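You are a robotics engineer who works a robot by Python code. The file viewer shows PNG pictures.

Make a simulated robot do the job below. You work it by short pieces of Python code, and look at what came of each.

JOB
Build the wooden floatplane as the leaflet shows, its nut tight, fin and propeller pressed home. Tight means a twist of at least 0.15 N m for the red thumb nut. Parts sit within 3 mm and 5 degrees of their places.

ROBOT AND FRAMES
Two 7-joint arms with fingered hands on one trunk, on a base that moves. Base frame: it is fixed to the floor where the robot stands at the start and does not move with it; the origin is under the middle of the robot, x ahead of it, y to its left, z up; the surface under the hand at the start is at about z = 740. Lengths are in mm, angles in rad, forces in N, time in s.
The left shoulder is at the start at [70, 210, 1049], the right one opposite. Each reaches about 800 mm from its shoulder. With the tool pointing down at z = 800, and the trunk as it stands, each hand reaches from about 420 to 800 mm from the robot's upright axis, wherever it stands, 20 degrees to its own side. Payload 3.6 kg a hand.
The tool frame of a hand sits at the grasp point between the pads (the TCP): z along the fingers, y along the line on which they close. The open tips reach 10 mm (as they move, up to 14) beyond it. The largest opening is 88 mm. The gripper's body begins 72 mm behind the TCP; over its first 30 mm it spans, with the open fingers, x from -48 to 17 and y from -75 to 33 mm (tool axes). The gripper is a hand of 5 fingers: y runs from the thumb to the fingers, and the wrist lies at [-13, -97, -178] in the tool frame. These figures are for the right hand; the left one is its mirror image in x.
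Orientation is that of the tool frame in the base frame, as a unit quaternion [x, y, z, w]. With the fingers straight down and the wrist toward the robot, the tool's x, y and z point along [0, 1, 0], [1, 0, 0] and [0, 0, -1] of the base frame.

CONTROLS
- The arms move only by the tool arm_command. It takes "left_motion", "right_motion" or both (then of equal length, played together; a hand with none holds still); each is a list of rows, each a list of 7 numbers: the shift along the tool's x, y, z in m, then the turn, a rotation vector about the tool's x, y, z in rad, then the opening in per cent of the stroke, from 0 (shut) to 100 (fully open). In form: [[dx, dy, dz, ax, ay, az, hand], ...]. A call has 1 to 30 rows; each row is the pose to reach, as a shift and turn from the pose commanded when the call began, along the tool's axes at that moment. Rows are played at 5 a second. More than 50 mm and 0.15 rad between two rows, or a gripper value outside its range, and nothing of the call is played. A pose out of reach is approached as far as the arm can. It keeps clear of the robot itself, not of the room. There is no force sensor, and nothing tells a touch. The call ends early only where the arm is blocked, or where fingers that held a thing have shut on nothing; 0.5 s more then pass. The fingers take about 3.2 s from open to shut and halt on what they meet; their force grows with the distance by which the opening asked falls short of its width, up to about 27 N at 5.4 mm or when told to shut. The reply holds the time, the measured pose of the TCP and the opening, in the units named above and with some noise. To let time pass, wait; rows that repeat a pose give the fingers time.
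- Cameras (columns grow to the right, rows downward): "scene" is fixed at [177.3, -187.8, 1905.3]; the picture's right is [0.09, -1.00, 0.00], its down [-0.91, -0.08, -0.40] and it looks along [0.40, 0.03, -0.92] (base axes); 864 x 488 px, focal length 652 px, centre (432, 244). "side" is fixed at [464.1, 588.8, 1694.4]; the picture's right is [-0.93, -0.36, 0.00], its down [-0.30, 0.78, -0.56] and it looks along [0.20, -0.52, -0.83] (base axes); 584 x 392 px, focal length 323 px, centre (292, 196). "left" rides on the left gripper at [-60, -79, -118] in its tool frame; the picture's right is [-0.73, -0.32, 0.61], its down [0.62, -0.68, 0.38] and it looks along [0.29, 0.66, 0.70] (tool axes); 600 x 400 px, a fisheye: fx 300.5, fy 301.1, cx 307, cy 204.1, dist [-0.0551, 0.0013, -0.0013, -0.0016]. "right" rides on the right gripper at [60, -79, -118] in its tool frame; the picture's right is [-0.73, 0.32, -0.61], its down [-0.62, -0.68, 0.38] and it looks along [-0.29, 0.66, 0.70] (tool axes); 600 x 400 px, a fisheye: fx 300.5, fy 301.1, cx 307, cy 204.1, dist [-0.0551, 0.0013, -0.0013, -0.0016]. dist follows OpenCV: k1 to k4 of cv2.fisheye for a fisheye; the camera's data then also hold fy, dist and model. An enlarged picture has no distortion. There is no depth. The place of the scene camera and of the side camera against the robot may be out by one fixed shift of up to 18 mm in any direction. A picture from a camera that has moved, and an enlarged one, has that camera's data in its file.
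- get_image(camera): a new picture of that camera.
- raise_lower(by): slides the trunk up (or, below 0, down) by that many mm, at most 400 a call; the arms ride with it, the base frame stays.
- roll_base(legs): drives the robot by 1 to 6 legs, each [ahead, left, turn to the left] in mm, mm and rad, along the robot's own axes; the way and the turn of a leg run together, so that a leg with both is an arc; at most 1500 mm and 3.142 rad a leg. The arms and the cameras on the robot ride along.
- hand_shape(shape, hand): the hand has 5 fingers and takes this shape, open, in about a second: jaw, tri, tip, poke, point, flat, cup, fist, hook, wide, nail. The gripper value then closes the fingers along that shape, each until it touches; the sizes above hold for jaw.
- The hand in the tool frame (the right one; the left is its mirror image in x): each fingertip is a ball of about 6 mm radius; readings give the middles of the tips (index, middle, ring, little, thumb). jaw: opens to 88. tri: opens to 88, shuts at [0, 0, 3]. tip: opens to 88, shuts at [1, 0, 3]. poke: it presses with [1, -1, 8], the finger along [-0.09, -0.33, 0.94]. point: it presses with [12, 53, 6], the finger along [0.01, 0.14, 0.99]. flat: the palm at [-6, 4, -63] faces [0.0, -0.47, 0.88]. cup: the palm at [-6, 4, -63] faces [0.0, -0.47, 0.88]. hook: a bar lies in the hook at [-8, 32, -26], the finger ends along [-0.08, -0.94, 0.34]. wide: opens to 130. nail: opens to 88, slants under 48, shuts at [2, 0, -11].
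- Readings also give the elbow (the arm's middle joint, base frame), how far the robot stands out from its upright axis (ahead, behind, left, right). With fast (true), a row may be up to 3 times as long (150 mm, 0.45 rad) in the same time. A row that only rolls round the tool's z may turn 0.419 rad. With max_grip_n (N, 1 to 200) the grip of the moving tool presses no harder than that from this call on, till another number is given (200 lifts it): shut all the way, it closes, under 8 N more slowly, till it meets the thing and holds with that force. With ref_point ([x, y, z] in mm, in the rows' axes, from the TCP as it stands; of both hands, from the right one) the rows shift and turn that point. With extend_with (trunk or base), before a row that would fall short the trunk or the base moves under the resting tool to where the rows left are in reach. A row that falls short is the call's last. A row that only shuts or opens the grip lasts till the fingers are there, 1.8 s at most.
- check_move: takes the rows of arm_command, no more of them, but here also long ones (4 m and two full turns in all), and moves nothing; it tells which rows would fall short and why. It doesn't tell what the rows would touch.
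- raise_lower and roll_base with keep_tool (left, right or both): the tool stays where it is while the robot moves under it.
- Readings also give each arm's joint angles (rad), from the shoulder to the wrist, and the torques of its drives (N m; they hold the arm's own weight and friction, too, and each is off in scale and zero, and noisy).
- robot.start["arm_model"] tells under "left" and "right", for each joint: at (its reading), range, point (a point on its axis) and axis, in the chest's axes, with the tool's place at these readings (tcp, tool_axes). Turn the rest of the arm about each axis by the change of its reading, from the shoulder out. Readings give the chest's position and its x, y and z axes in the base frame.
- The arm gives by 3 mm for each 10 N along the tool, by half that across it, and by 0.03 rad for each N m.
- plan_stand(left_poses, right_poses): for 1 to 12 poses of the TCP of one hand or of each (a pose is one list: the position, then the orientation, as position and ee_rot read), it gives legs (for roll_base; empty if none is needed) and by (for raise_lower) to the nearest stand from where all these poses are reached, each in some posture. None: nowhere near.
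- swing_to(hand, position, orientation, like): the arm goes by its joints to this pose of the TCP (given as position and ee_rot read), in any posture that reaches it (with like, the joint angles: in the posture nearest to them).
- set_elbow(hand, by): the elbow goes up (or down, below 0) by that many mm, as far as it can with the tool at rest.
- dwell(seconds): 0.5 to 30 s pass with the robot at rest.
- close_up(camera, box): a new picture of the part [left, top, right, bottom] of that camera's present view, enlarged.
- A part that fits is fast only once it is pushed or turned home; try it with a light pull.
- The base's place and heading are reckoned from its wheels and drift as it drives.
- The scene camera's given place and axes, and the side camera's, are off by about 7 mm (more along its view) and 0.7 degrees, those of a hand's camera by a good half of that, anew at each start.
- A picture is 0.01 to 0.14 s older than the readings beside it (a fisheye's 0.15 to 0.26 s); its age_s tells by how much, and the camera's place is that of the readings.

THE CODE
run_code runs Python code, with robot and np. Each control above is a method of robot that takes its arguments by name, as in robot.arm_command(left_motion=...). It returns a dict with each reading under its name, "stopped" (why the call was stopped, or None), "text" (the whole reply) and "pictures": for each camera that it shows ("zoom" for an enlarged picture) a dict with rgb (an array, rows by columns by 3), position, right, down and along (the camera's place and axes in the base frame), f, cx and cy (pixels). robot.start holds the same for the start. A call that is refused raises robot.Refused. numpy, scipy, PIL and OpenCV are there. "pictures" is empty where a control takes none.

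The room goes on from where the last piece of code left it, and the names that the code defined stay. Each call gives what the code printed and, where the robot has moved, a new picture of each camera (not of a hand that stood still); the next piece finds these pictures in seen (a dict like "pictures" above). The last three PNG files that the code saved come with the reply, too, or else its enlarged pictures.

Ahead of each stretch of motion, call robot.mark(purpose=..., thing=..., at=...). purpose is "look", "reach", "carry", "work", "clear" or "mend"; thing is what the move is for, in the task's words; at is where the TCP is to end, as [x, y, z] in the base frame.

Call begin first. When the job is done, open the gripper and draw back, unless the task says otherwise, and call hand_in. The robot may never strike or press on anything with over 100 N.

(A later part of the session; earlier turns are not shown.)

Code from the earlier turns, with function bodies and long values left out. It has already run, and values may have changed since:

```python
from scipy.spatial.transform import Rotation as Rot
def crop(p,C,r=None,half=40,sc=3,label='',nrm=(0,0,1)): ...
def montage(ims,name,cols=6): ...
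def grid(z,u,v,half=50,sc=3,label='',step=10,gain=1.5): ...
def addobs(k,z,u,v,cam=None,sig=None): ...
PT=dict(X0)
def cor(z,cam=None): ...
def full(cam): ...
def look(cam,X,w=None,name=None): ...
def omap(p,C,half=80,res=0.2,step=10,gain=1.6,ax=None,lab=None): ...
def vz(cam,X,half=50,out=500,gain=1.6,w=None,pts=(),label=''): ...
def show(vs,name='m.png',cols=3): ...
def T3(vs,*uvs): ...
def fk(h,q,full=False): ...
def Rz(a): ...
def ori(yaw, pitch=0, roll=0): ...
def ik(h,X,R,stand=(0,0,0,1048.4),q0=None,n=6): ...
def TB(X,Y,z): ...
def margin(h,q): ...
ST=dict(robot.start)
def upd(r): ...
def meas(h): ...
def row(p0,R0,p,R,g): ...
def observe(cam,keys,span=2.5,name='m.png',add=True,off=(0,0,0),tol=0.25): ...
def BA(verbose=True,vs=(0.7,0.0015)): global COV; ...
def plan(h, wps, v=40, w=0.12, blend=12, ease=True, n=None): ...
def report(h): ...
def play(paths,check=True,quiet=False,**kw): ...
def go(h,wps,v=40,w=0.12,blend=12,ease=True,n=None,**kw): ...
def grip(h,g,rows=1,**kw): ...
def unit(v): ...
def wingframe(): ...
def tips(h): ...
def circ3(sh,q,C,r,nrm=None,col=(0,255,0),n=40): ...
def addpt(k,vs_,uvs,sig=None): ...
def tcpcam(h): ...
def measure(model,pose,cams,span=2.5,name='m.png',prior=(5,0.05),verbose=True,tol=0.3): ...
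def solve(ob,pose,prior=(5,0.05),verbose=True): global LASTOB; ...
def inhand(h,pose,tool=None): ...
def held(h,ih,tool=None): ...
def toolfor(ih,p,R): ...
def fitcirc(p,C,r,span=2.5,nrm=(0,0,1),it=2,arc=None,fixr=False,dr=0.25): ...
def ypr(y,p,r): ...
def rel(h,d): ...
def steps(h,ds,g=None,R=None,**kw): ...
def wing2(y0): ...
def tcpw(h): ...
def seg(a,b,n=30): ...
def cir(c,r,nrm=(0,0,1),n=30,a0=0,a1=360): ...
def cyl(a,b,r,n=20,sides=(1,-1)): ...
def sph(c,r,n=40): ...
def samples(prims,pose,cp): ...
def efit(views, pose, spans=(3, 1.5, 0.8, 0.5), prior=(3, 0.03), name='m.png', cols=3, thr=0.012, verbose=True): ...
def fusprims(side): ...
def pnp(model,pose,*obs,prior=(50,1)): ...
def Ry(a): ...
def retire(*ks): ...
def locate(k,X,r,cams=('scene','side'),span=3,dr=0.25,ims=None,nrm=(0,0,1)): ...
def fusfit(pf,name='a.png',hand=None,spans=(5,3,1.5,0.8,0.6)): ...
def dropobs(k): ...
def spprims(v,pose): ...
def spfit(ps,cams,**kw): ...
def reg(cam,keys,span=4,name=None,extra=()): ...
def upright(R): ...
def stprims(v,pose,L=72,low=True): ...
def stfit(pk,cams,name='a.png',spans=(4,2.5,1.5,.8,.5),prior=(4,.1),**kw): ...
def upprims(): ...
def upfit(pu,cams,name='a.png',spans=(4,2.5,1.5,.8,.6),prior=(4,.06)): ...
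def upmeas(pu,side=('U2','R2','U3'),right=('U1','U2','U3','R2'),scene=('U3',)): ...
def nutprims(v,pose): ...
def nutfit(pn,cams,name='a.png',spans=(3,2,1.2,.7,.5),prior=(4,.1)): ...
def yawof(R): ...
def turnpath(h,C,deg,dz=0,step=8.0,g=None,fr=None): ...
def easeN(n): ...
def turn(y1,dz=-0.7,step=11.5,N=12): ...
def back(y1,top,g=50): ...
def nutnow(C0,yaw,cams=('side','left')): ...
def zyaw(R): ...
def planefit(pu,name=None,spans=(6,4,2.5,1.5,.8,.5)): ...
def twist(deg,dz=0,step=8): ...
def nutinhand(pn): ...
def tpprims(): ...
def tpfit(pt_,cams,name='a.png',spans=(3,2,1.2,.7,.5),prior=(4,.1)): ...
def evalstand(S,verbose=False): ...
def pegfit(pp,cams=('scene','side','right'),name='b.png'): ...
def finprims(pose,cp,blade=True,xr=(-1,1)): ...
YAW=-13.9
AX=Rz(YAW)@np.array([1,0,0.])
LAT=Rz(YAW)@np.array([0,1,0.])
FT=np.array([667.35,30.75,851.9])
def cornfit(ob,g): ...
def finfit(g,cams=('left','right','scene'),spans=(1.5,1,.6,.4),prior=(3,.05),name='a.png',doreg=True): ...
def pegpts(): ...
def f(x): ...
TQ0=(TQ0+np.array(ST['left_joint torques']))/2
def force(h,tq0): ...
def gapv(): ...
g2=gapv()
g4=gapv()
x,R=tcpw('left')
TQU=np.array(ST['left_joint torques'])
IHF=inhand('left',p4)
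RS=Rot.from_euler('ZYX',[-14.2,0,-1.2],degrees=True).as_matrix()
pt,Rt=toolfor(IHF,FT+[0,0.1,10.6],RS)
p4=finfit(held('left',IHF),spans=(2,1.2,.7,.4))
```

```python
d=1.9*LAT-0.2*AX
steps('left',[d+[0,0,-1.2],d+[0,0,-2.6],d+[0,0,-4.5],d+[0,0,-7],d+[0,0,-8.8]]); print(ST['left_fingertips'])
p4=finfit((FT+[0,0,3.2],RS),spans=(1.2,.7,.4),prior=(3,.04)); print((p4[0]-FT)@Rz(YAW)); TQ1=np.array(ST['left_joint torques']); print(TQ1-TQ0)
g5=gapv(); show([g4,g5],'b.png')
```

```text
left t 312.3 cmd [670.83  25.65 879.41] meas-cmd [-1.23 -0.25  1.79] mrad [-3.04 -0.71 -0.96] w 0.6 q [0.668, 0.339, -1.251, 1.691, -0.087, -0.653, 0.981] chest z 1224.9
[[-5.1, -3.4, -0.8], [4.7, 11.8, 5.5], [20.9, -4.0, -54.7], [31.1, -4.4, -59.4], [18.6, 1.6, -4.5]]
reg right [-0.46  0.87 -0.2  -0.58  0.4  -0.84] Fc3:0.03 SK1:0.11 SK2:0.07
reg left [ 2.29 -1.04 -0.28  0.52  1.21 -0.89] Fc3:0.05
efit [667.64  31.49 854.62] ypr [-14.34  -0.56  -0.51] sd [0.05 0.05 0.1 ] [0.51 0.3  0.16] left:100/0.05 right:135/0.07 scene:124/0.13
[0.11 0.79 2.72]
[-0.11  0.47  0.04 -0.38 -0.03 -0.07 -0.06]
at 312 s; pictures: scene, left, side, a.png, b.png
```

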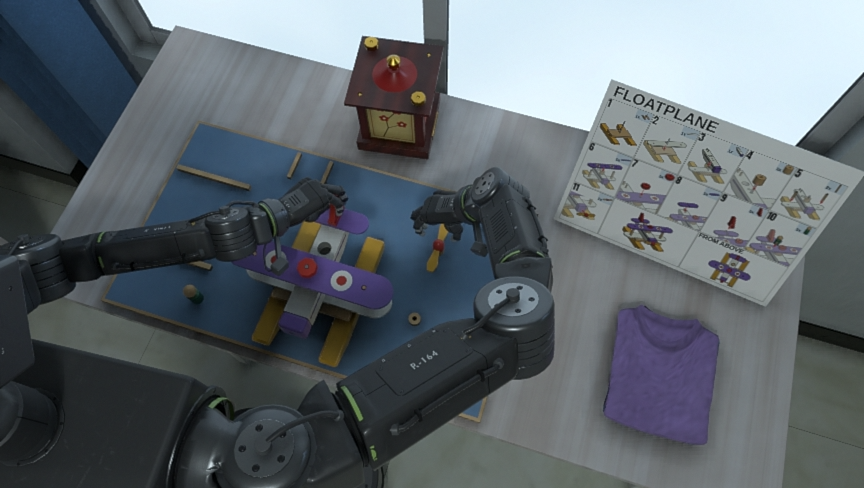

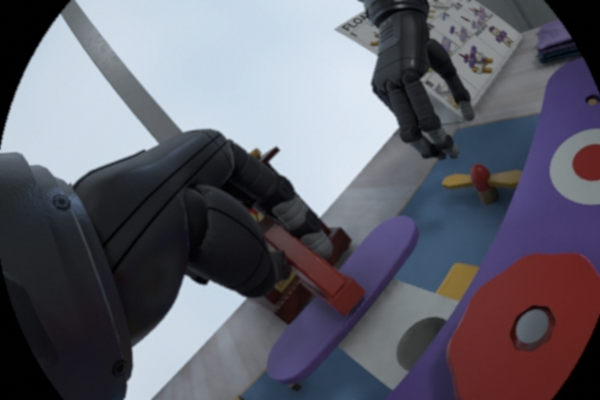

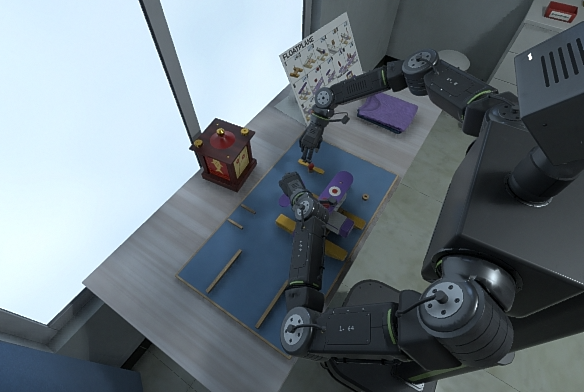

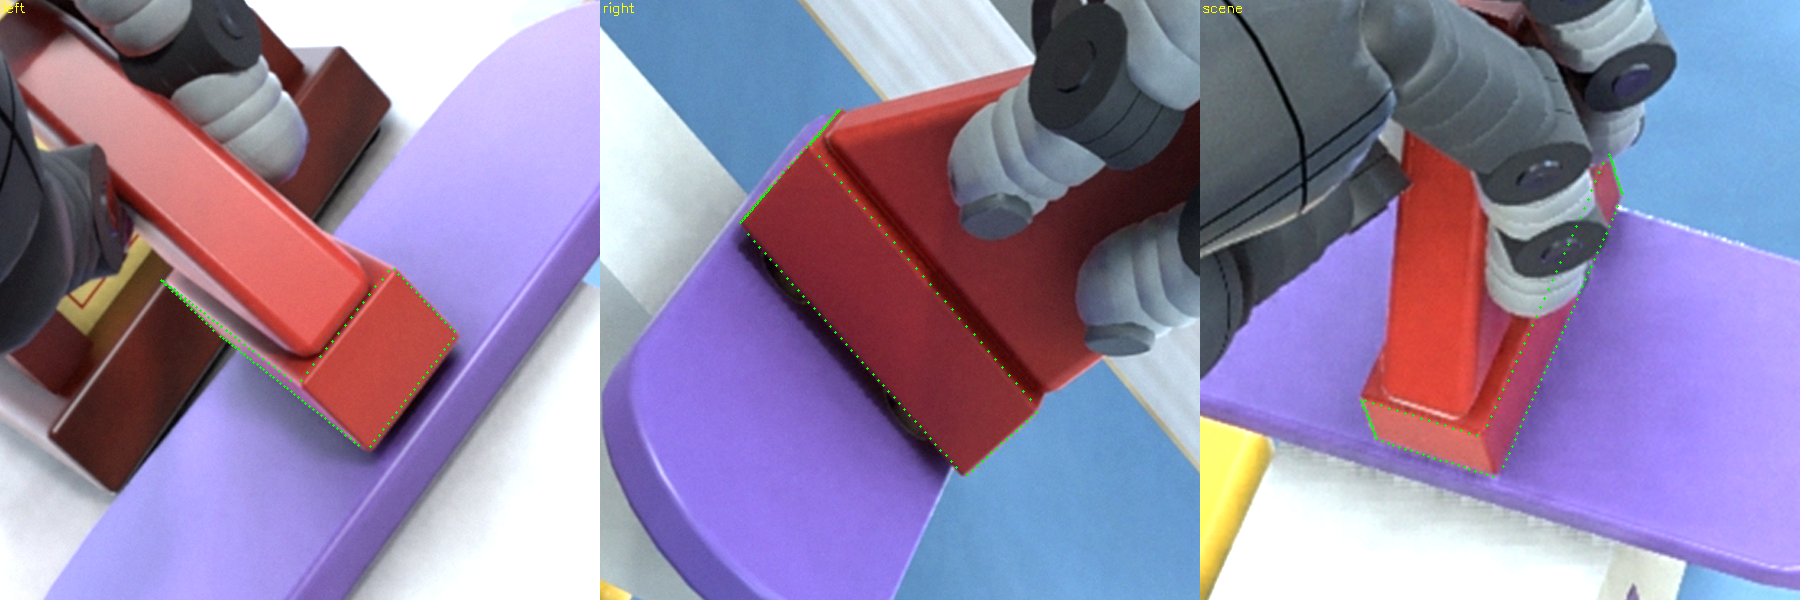

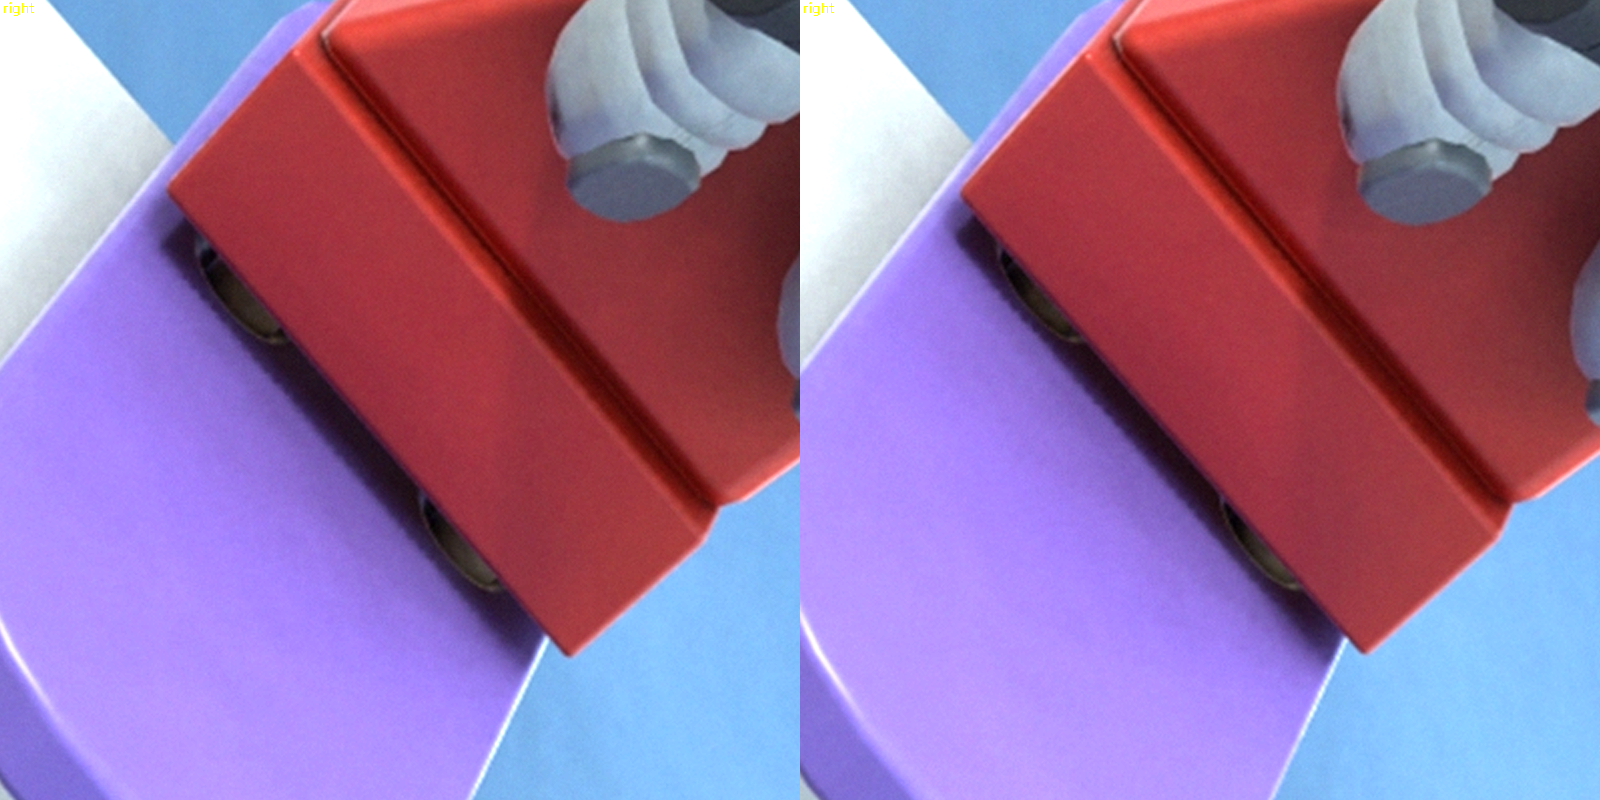

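```python
def wristF(h,tq0):
    q=np.array(ST[h+'_joint angles']); a,b,P,A=fk(h,q,True); J=(np.cross(A,a-P)/1000)[:,2]; w=1/np.array([.5,.5,.4,.4,.08,.08,.05]); dq=np.array(ST[h+'_joint torques'])-tq0
    print('dtq',dq,'Jz',J,'Fz',round(((J*w)@(dq*w))/((J*w)@(J*w)),1))
d=-1.0*LAT
steps('left',[d+[0,0,-1.0],d+[0,0,-2.2]]); print(ST['left_fingertips']); wristF('left',TQ0)
p4=finfit((FT+[0,0,1.6],RS),spans=(1.0,.6,.4),prior=(3,.04)); print((p4[0]-FT)@Rz(YAW))
g6=gapv(); show([g5,g6],'b.png')
```

```text
left t 313.0 cmd [670.59  24.68 877.21] meas-cmd [-2.09 -1.18  1.89] mrad [-4.08 -3.24 -0.6 ] w 0.6 q [0.663, 0.337, -1.25, 1.688, -0.094, -0.651, 0.981] chest z 1225.0
[[-5.1, -3.4, -0.8], [4.7, 11.8, 5.5], [20.9, -4.0, -54.7], [31.1, -4.4, -59.4], [18.6, 1.6, -4.5]]
dtq [-1.71  0.95 -1.2  -1.14  0.23 -0.33 -0.06] Jz [ 0.44 -0.24  0.33  0.34 -0.07  0.11  0.01] Fz -3.4
reg right [-0.38  0.83 -0.19 -0.41  0.24 -0.91] Fc3:0.03 SK1:0.12 SK2:0.07
reg left [ 0.68 -0.78  0.12  0.51  0.38 -0.43] Fc3:0.02
efit [667.52  31.32 852.94] ypr [-14.47   0.09  -1.09] sd [0.05 0.04 0.07] [0.35 0.24 0.15] left:120/0.06 right:134/0.06 scene:121/0.08
[0.02 0.6  1.04]
at 313 s; pictures: scene, side, a.png, b.png
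```

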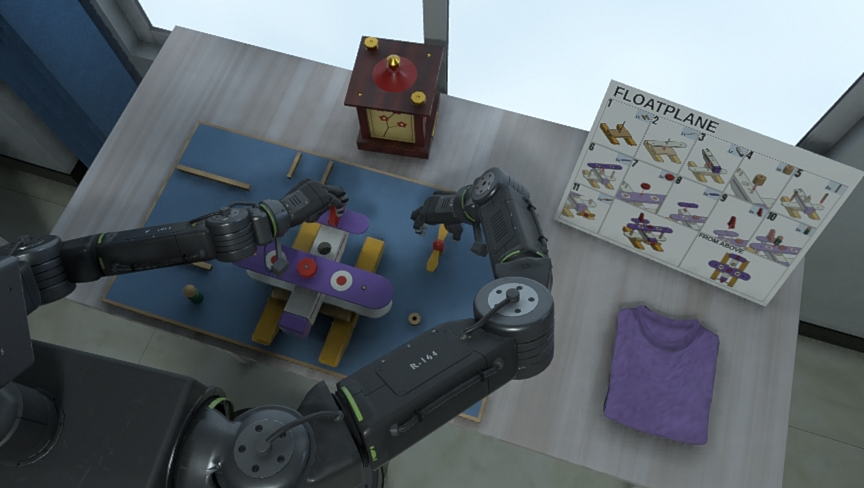

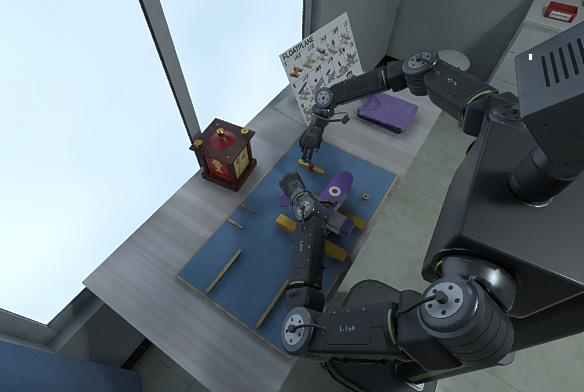

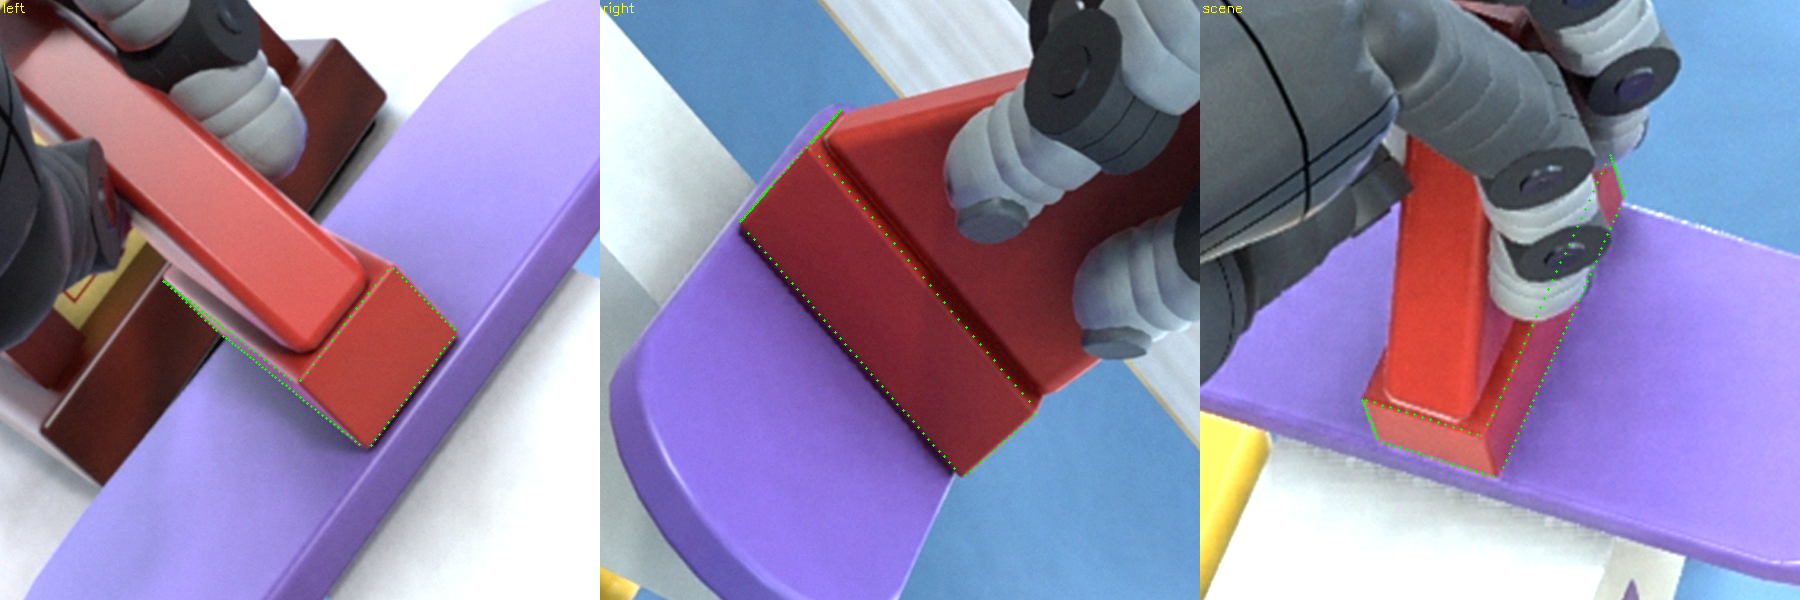

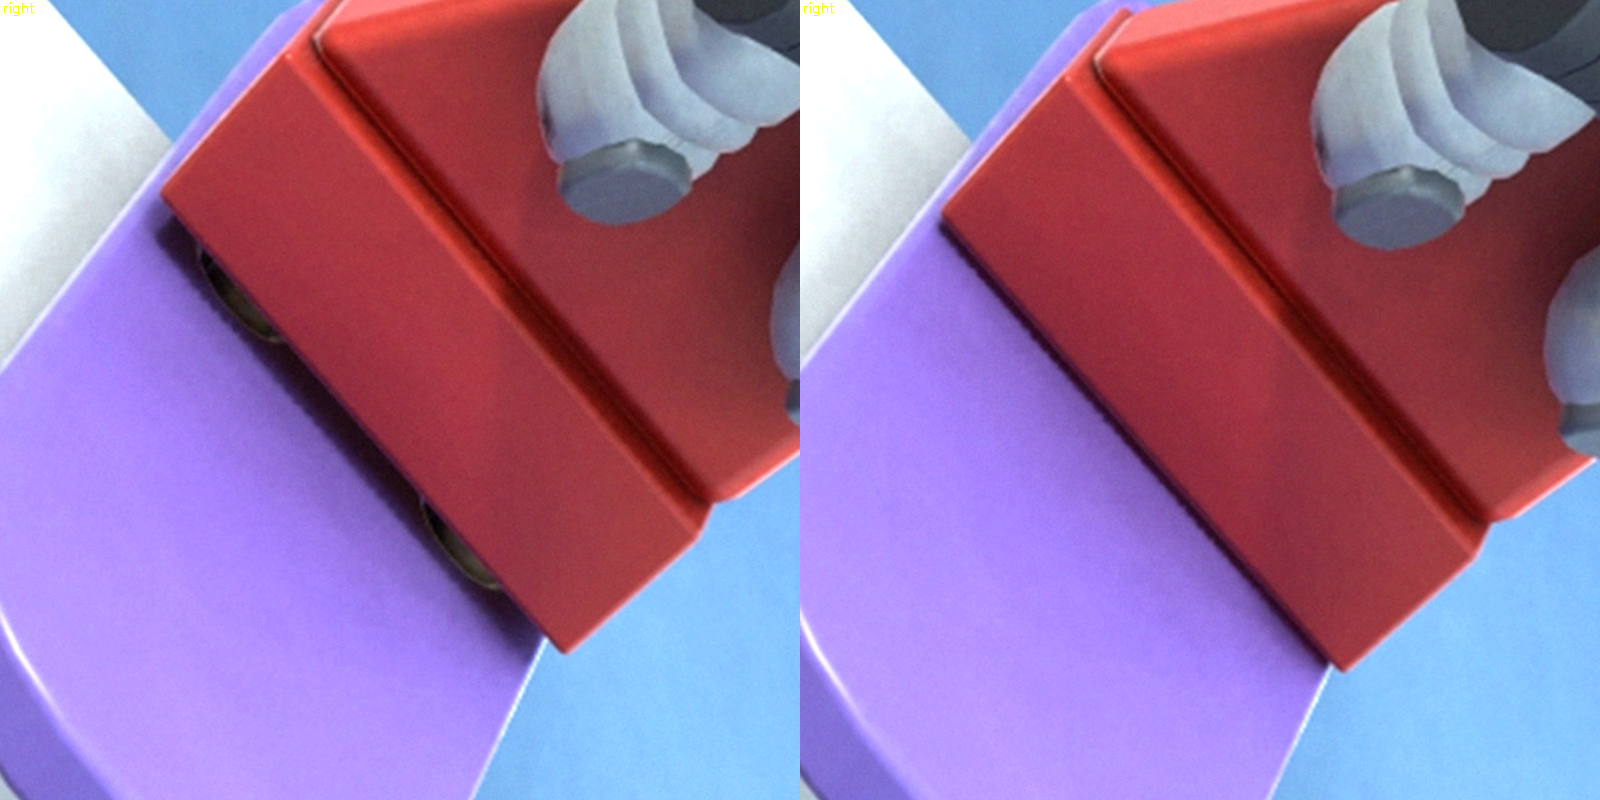

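```python
steps('left',[-1.5,-3.0,-4.2]); print(ST['left_fingertips']); wristF('left',TQ0)
p4=finfit((FT+[0,0,0.5],RS),spans=(1.0,.6,.4),prior=(3,.04),name=None); print((p4[0]-FT)@Rz(YAW))
g7=gapv(); show([g2,g7],'b.png')
```

```text
left t 313.8 cmd [670.59  24.68 873.01] meas-cmd [-2.69 -0.48  5.89] mrad [-4.85 -6.76 -3.81] w 0.6 q [0.66, 0.333, -1.248, 1.681, -0.101, -0.644, 0.983] chest z 1225.4
[[-5.1, -3.4, -0.8], [4.7, 11.8, 5.5], [20.9, -4.0, -54.7], [31.1, -4.4, -59.4], [18.2, 1.8, -4.4]]
dtq [-5.3   2.3  -3.65 -2.71  1.04 -0.95 -0.01] Jz [ 0.44 -0.25  0.33  0.34 -0.07  0.11  0.01] Fz -10.2
reg right [-0.6  -0.35 -0.33  1.3  -0.59 -0.77] Fc3:0.05 SK1:0.09 SK2:0.06
reg left [ 1.33 -1.17  0.06  0.69  0.74 -0.7 ] Fc3:0.04
efit [667.37  31.22 852.37] ypr [-14.35  -0.03  -0.65] sd [0.06 0.05 0.09] [0.41 0.32 0.16] left:130/0.07 right:134/0.09 scene:119/0.17
[-0.09  0.46  0.47]
at 314 s; pictures: scene, side, b.png
```

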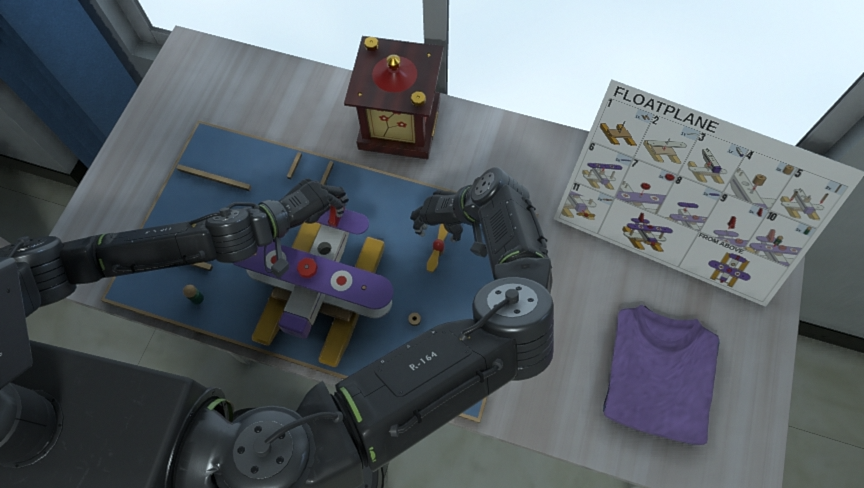

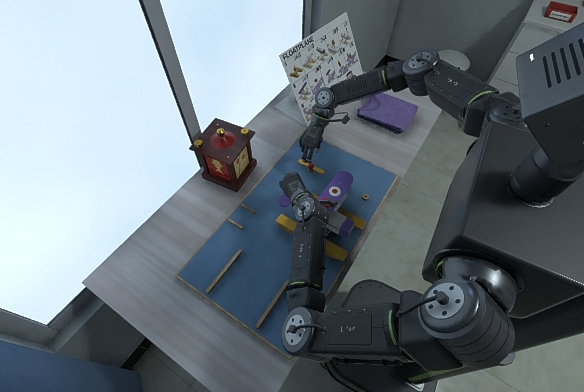

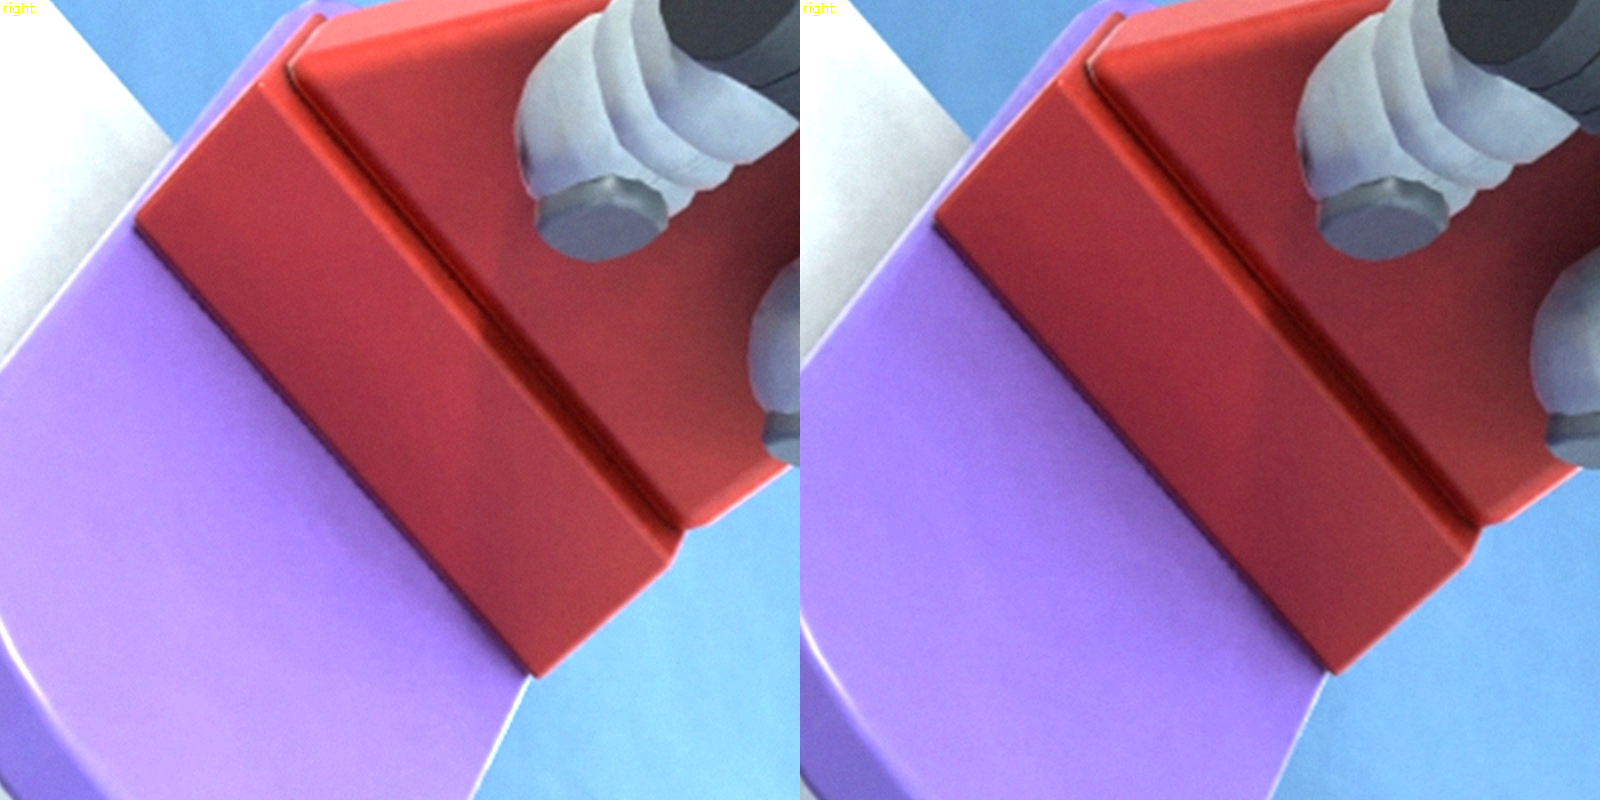

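```python
d=-0.3*LAT
steps('left',[d+[0,0,2.5],d+[0,0,5.0],d+[0,0,6.2]]); print(ST['left_fingertips']); wristF('left',TQ0); force('left',TQU)
p4=finfit((FT+[0,0,0.6],RS),spans=(1.0,.6,.4),prior=(3,.04),name=None); print((p4[0]-FT)@Rz(YAW))
observe('scene',['Fc3','R1b'],add=False,name=None)
g8=gapv(); show([g7,g8],'b.png')
```

```text
left t 314.7 cmd [670.52  24.39 879.21] meas-cmd [-2.82 -0.39 -0.61] mrad [-0.52 -1.76 -0.32] w 0.5 q [0.661, 0.337, -1.248, 1.691, -0.093, -0.656, 0.977] chest z 1225.0
[[-5.1, -3.4, -0.8], [4.7, 11.8, 5.5], [20.9, -4.0, -54.7], [31.1, -4.4, -59.4], [17.9, 1.4, -4.1]]
dtq [ 0.39  0.65 -0.63  0.96  0.15  0.03 -0.06] Jz [ 0.44 -0.24  0.33  0.34 -0.07  0.11  0.01] Fz -0.2
left force exerted [-1.61  1.35  0.68]
reg right [-0.74 -0.06 -1.07  1.54 -1.07 -1.23] Fc3:0.04 SK1:0.07 SK2:0.04
reg left [ 1.93 -1.65  0.07  0.94  1.   -0.94] Fc3:0.05
efit [667.39  31.39 852.17] ypr [-14.32   0.13  -1.27] sd [0.06 0.05 0.08] [0.43 0.28 0.17] left:124/0.08 right:135/0.07 scene:128/0.10
[-0.12  0.63  0.27]
scene Fc3 [0.15 0.34 0.  ] 12.67 0.03 True
scene R1b [ 0.   -0.06  0.  ] 18.06 0.02 True
at 315 s; pictures: scene, side, b.png
```

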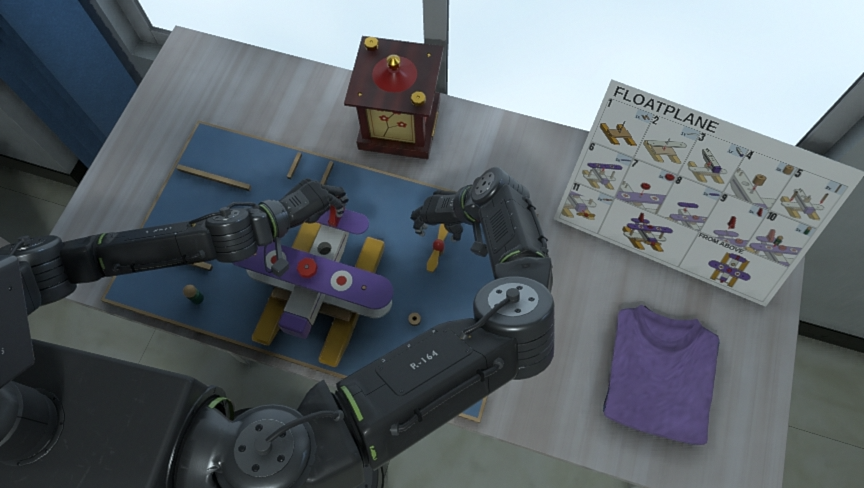

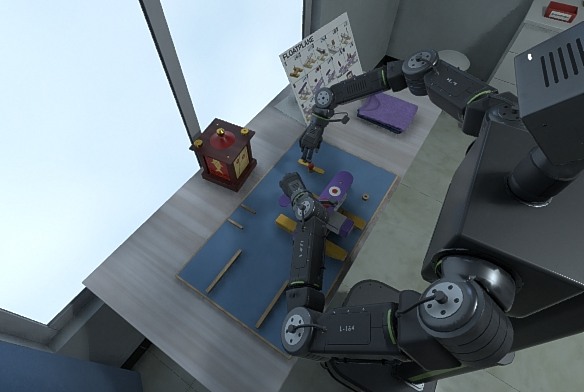

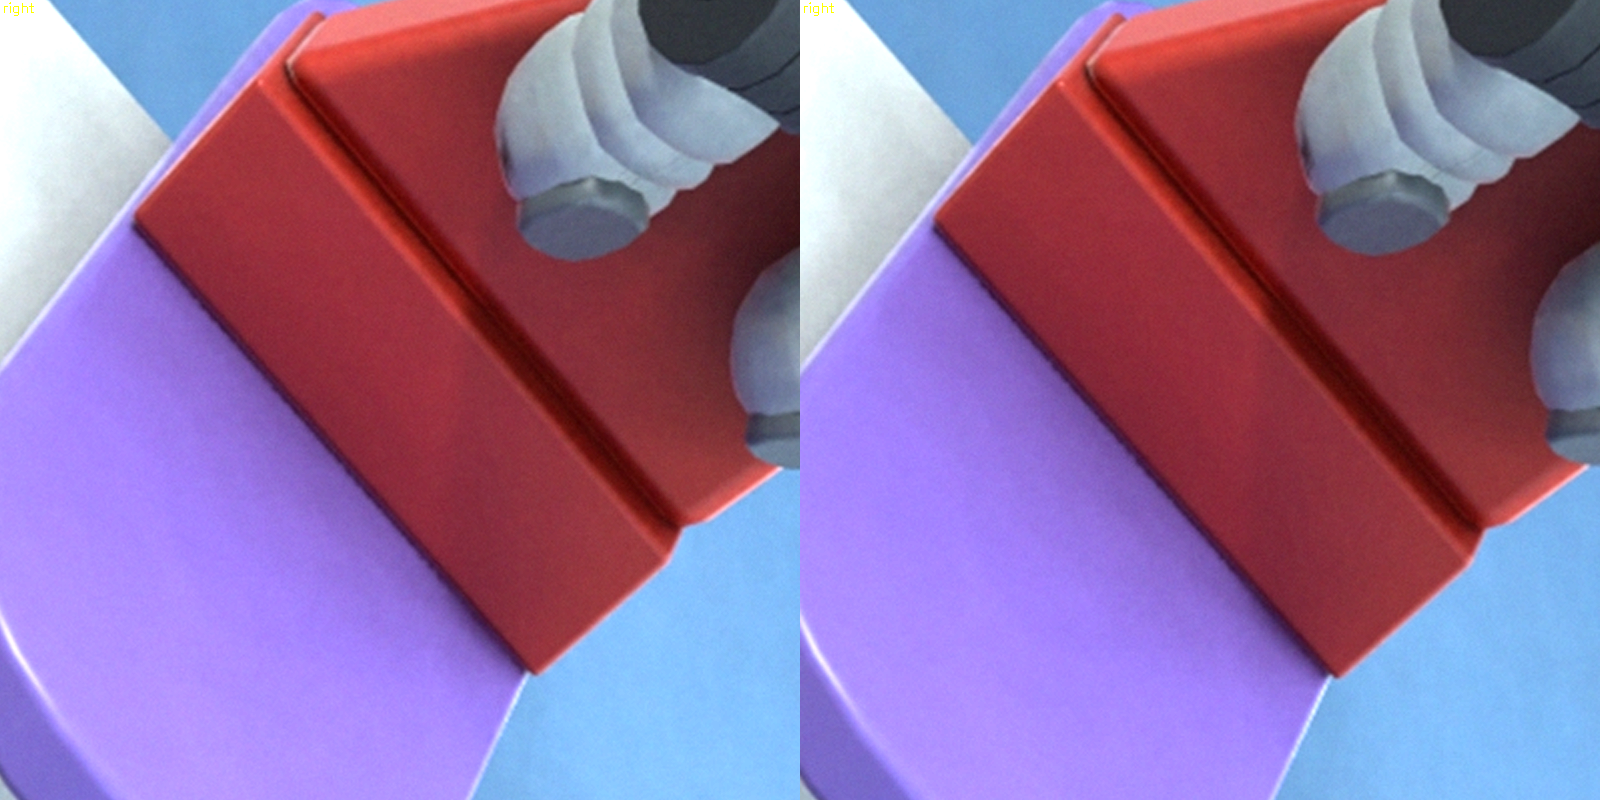

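```python
PT['Fc3']=PT['Fc3']+[0.15,0.34,0]
steps('left',[0.9]); print(ST['left_fingertips']); wristF('left',TQ0); force('left',TQU)
observe('scene',['Fc3','R1b'],add=False,name=None)
p4=finfit((FT+0.7*LAT+[0,0,0.6],RS),spans=(1.0,.6,.4),prior=(3,.04),name=None); print((p4[0]-FT)@Rz(YAW)); tcpw('left')
g9=gapv(); show([g8,g9],'b.png')
```

```text
left t 315.0 cmd [670.52  24.39 880.11] meas-cmd [-2.82 -0.39 -1.31] mrad [-2.3  -2.5  -0.46] w 0.5 q [0.661, 0.337, -1.248, 1.693, -0.091, -0.656, 0.977] chest z 1225.1
[[-5.1, -3.4, -0.8], [4.7, 11.8, 5.5], [20.9, -4.0, -54.7], [31.1, -4.4, -59.4], [17.9, 1.4, -4.1]]
dtq [ 1.02 -0.7  -0.14  1.29  0.07  0.19 -0.01] Jz [ 0.44 -0.24  0.33  0.34 -0.07  0.11  0.01] Fz 1.4
left force exerted [-0.32 -0.77  1.02]
scene Fc3 [-0.02 -0.01  0.  ] 12.67 0.03 True
scene R1b [-0.01 -0.05  0.  ] 18.06 0.01 True
reg right [-0.91  0.08 -1.39  1.35 -0.89 -1.25] Fc3:0.04 SK1:0.06 SK2:0.03
reg left [ 1.61 -1.42  0.08  0.84  0.87 -0.83] Fc3:0.04
efit [667.57  31.4  852.12] ypr [-14.33  -0.09  -2.22] sd [0.06 0.06 0.07] [0.38 0.27 0.19] left:96/0.13 right:135/0.06 scene:125/0.08
[0.06 0.69 0.22]
left registered true-cmd [-3.23  0.6  -2.08] [-3.76 -0.52  1.66]
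at 315 s; pictures: scene, side, b.png
```

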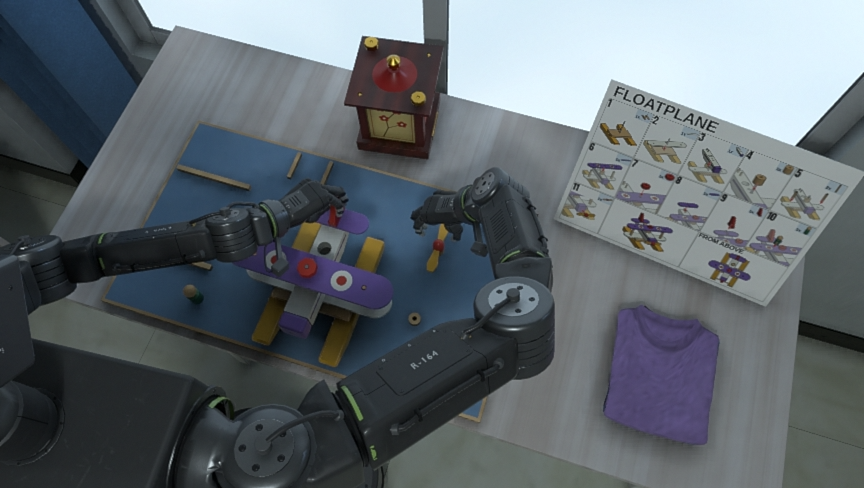

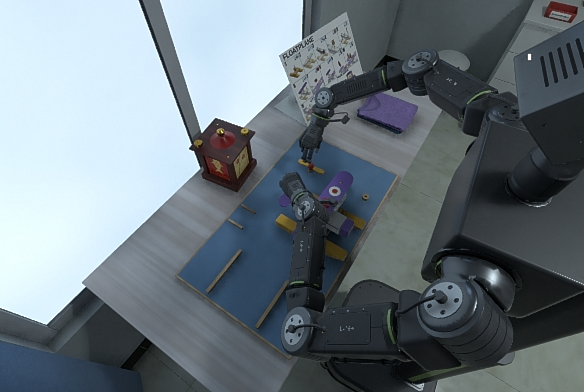

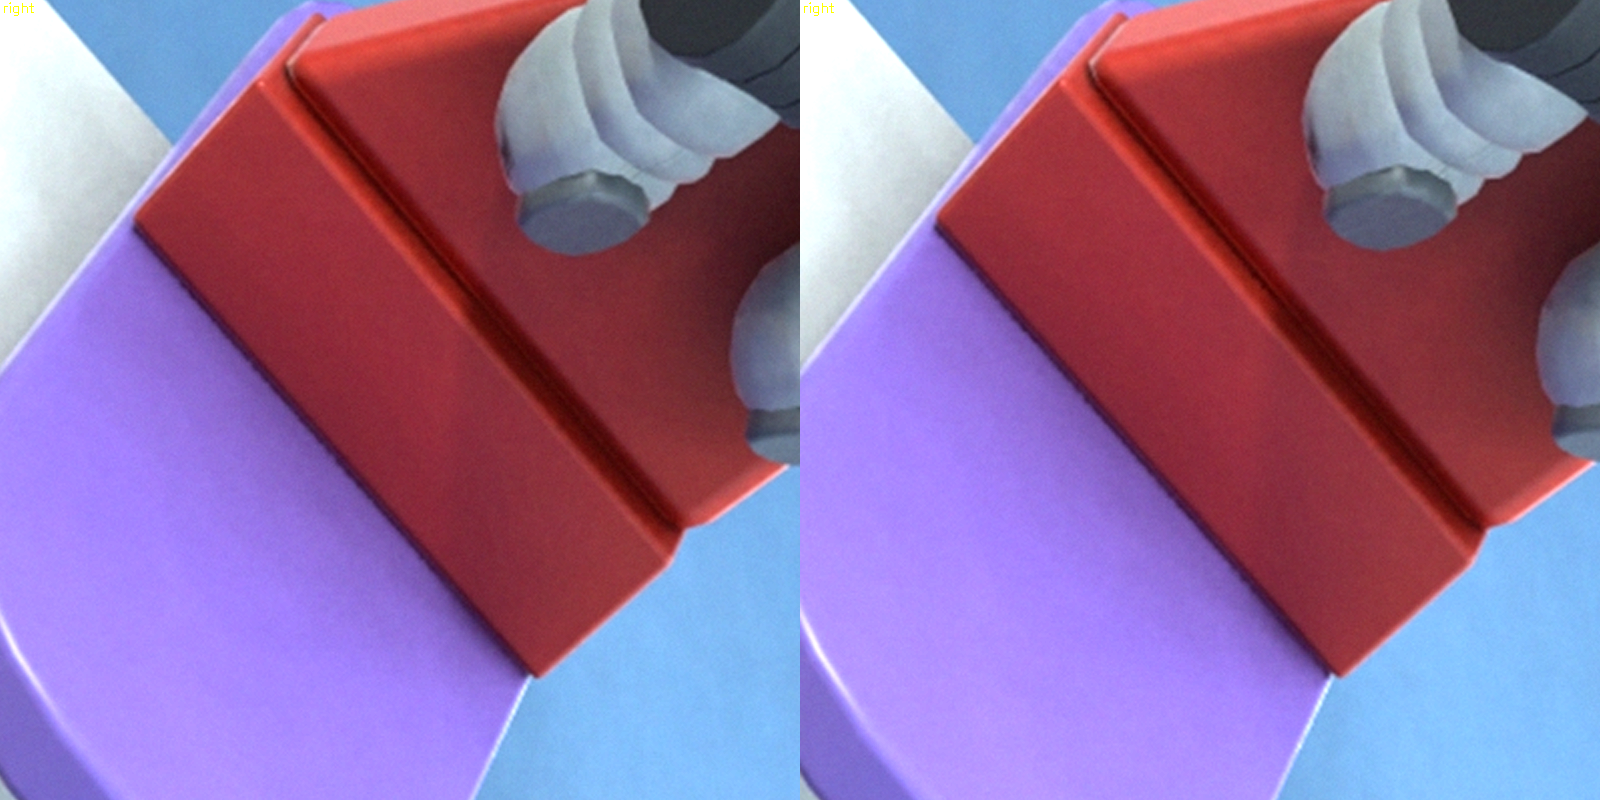

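```python
robot.mark(purpose='work',thing='fin',at=rel('left',[0,0,-12]).tolist())
steps('left',[-3,-6.5,-9,-11,-12.5]); print(ST['left_fingertips']); wristF('left',TQ0); force('left',TQ0)
observe('scene',['Fc3','R1b'],add=False,name=None)
p4=finfit((FT+0.7*LAT+[0,0,0.3],RS),spans=(1.0,.6,.4),prior=(3,.04),name='a.png'); print((p4[0]-FT)@Rz(YAW)); tcpw('left')
g10=gapv(); show([g9,g10],'b.png')
```

```text
left t 316.3 cmd [670.52  24.39 867.61] meas-cmd [-2.42  1.51  9.39] mrad [-8.32 -9.66 -1.07] w 0.5 q [0.648, 0.332, -1.241, 1.677, -0.112, -0.637, 0.979] chest z 1226.4
[[-5.1, -3.4, -0.8], [4.7, 11.8, 5.5], [20.9, -4.0, -54.7], [31.1, -4.4, -59.4], [19.0, 3.6, -6.0]]
dtq [-6.87  2.63 -4.9  -5.16  1.33 -1.31 -0.06] Jz [ 0.44 -0.25  0.32  0.34 -0.07  0.11  0.01] Fz -14.2
left force exerted [  0.76  -3.69 -16.42]
scene Fc3 [-0.02 -0.02  0.  ] 12.67 0.05 True
scene R1b [-0.   -0.07  0.  ] 18.06 0.02 True
reg right [-0.86  0.77 -0.85  0.03 -0.54 -1.2 ] Fc3:0.04 SK1:0.11 SK2:0.06
reg left [ 0.88 -1.65 -0.54 -0.61  0.79 -1.96] Fc3:0.07 R1b:0.08
efit [667.54  31.45 852.27] ypr [-14.18  -0.08  -1.8 ] sd [0.07 0.05 0.07] [0.36 0.28 0.15] left:120/0.09 right:135/0.09 scene:125/0.08
[0.02 0.73 0.37]
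left registered true-cmd [-4.45  0.75  8.23] [ -7.68 -10.61  -0.23]
at 316 s; pictures: scene, left, side, a.png, b.png
```

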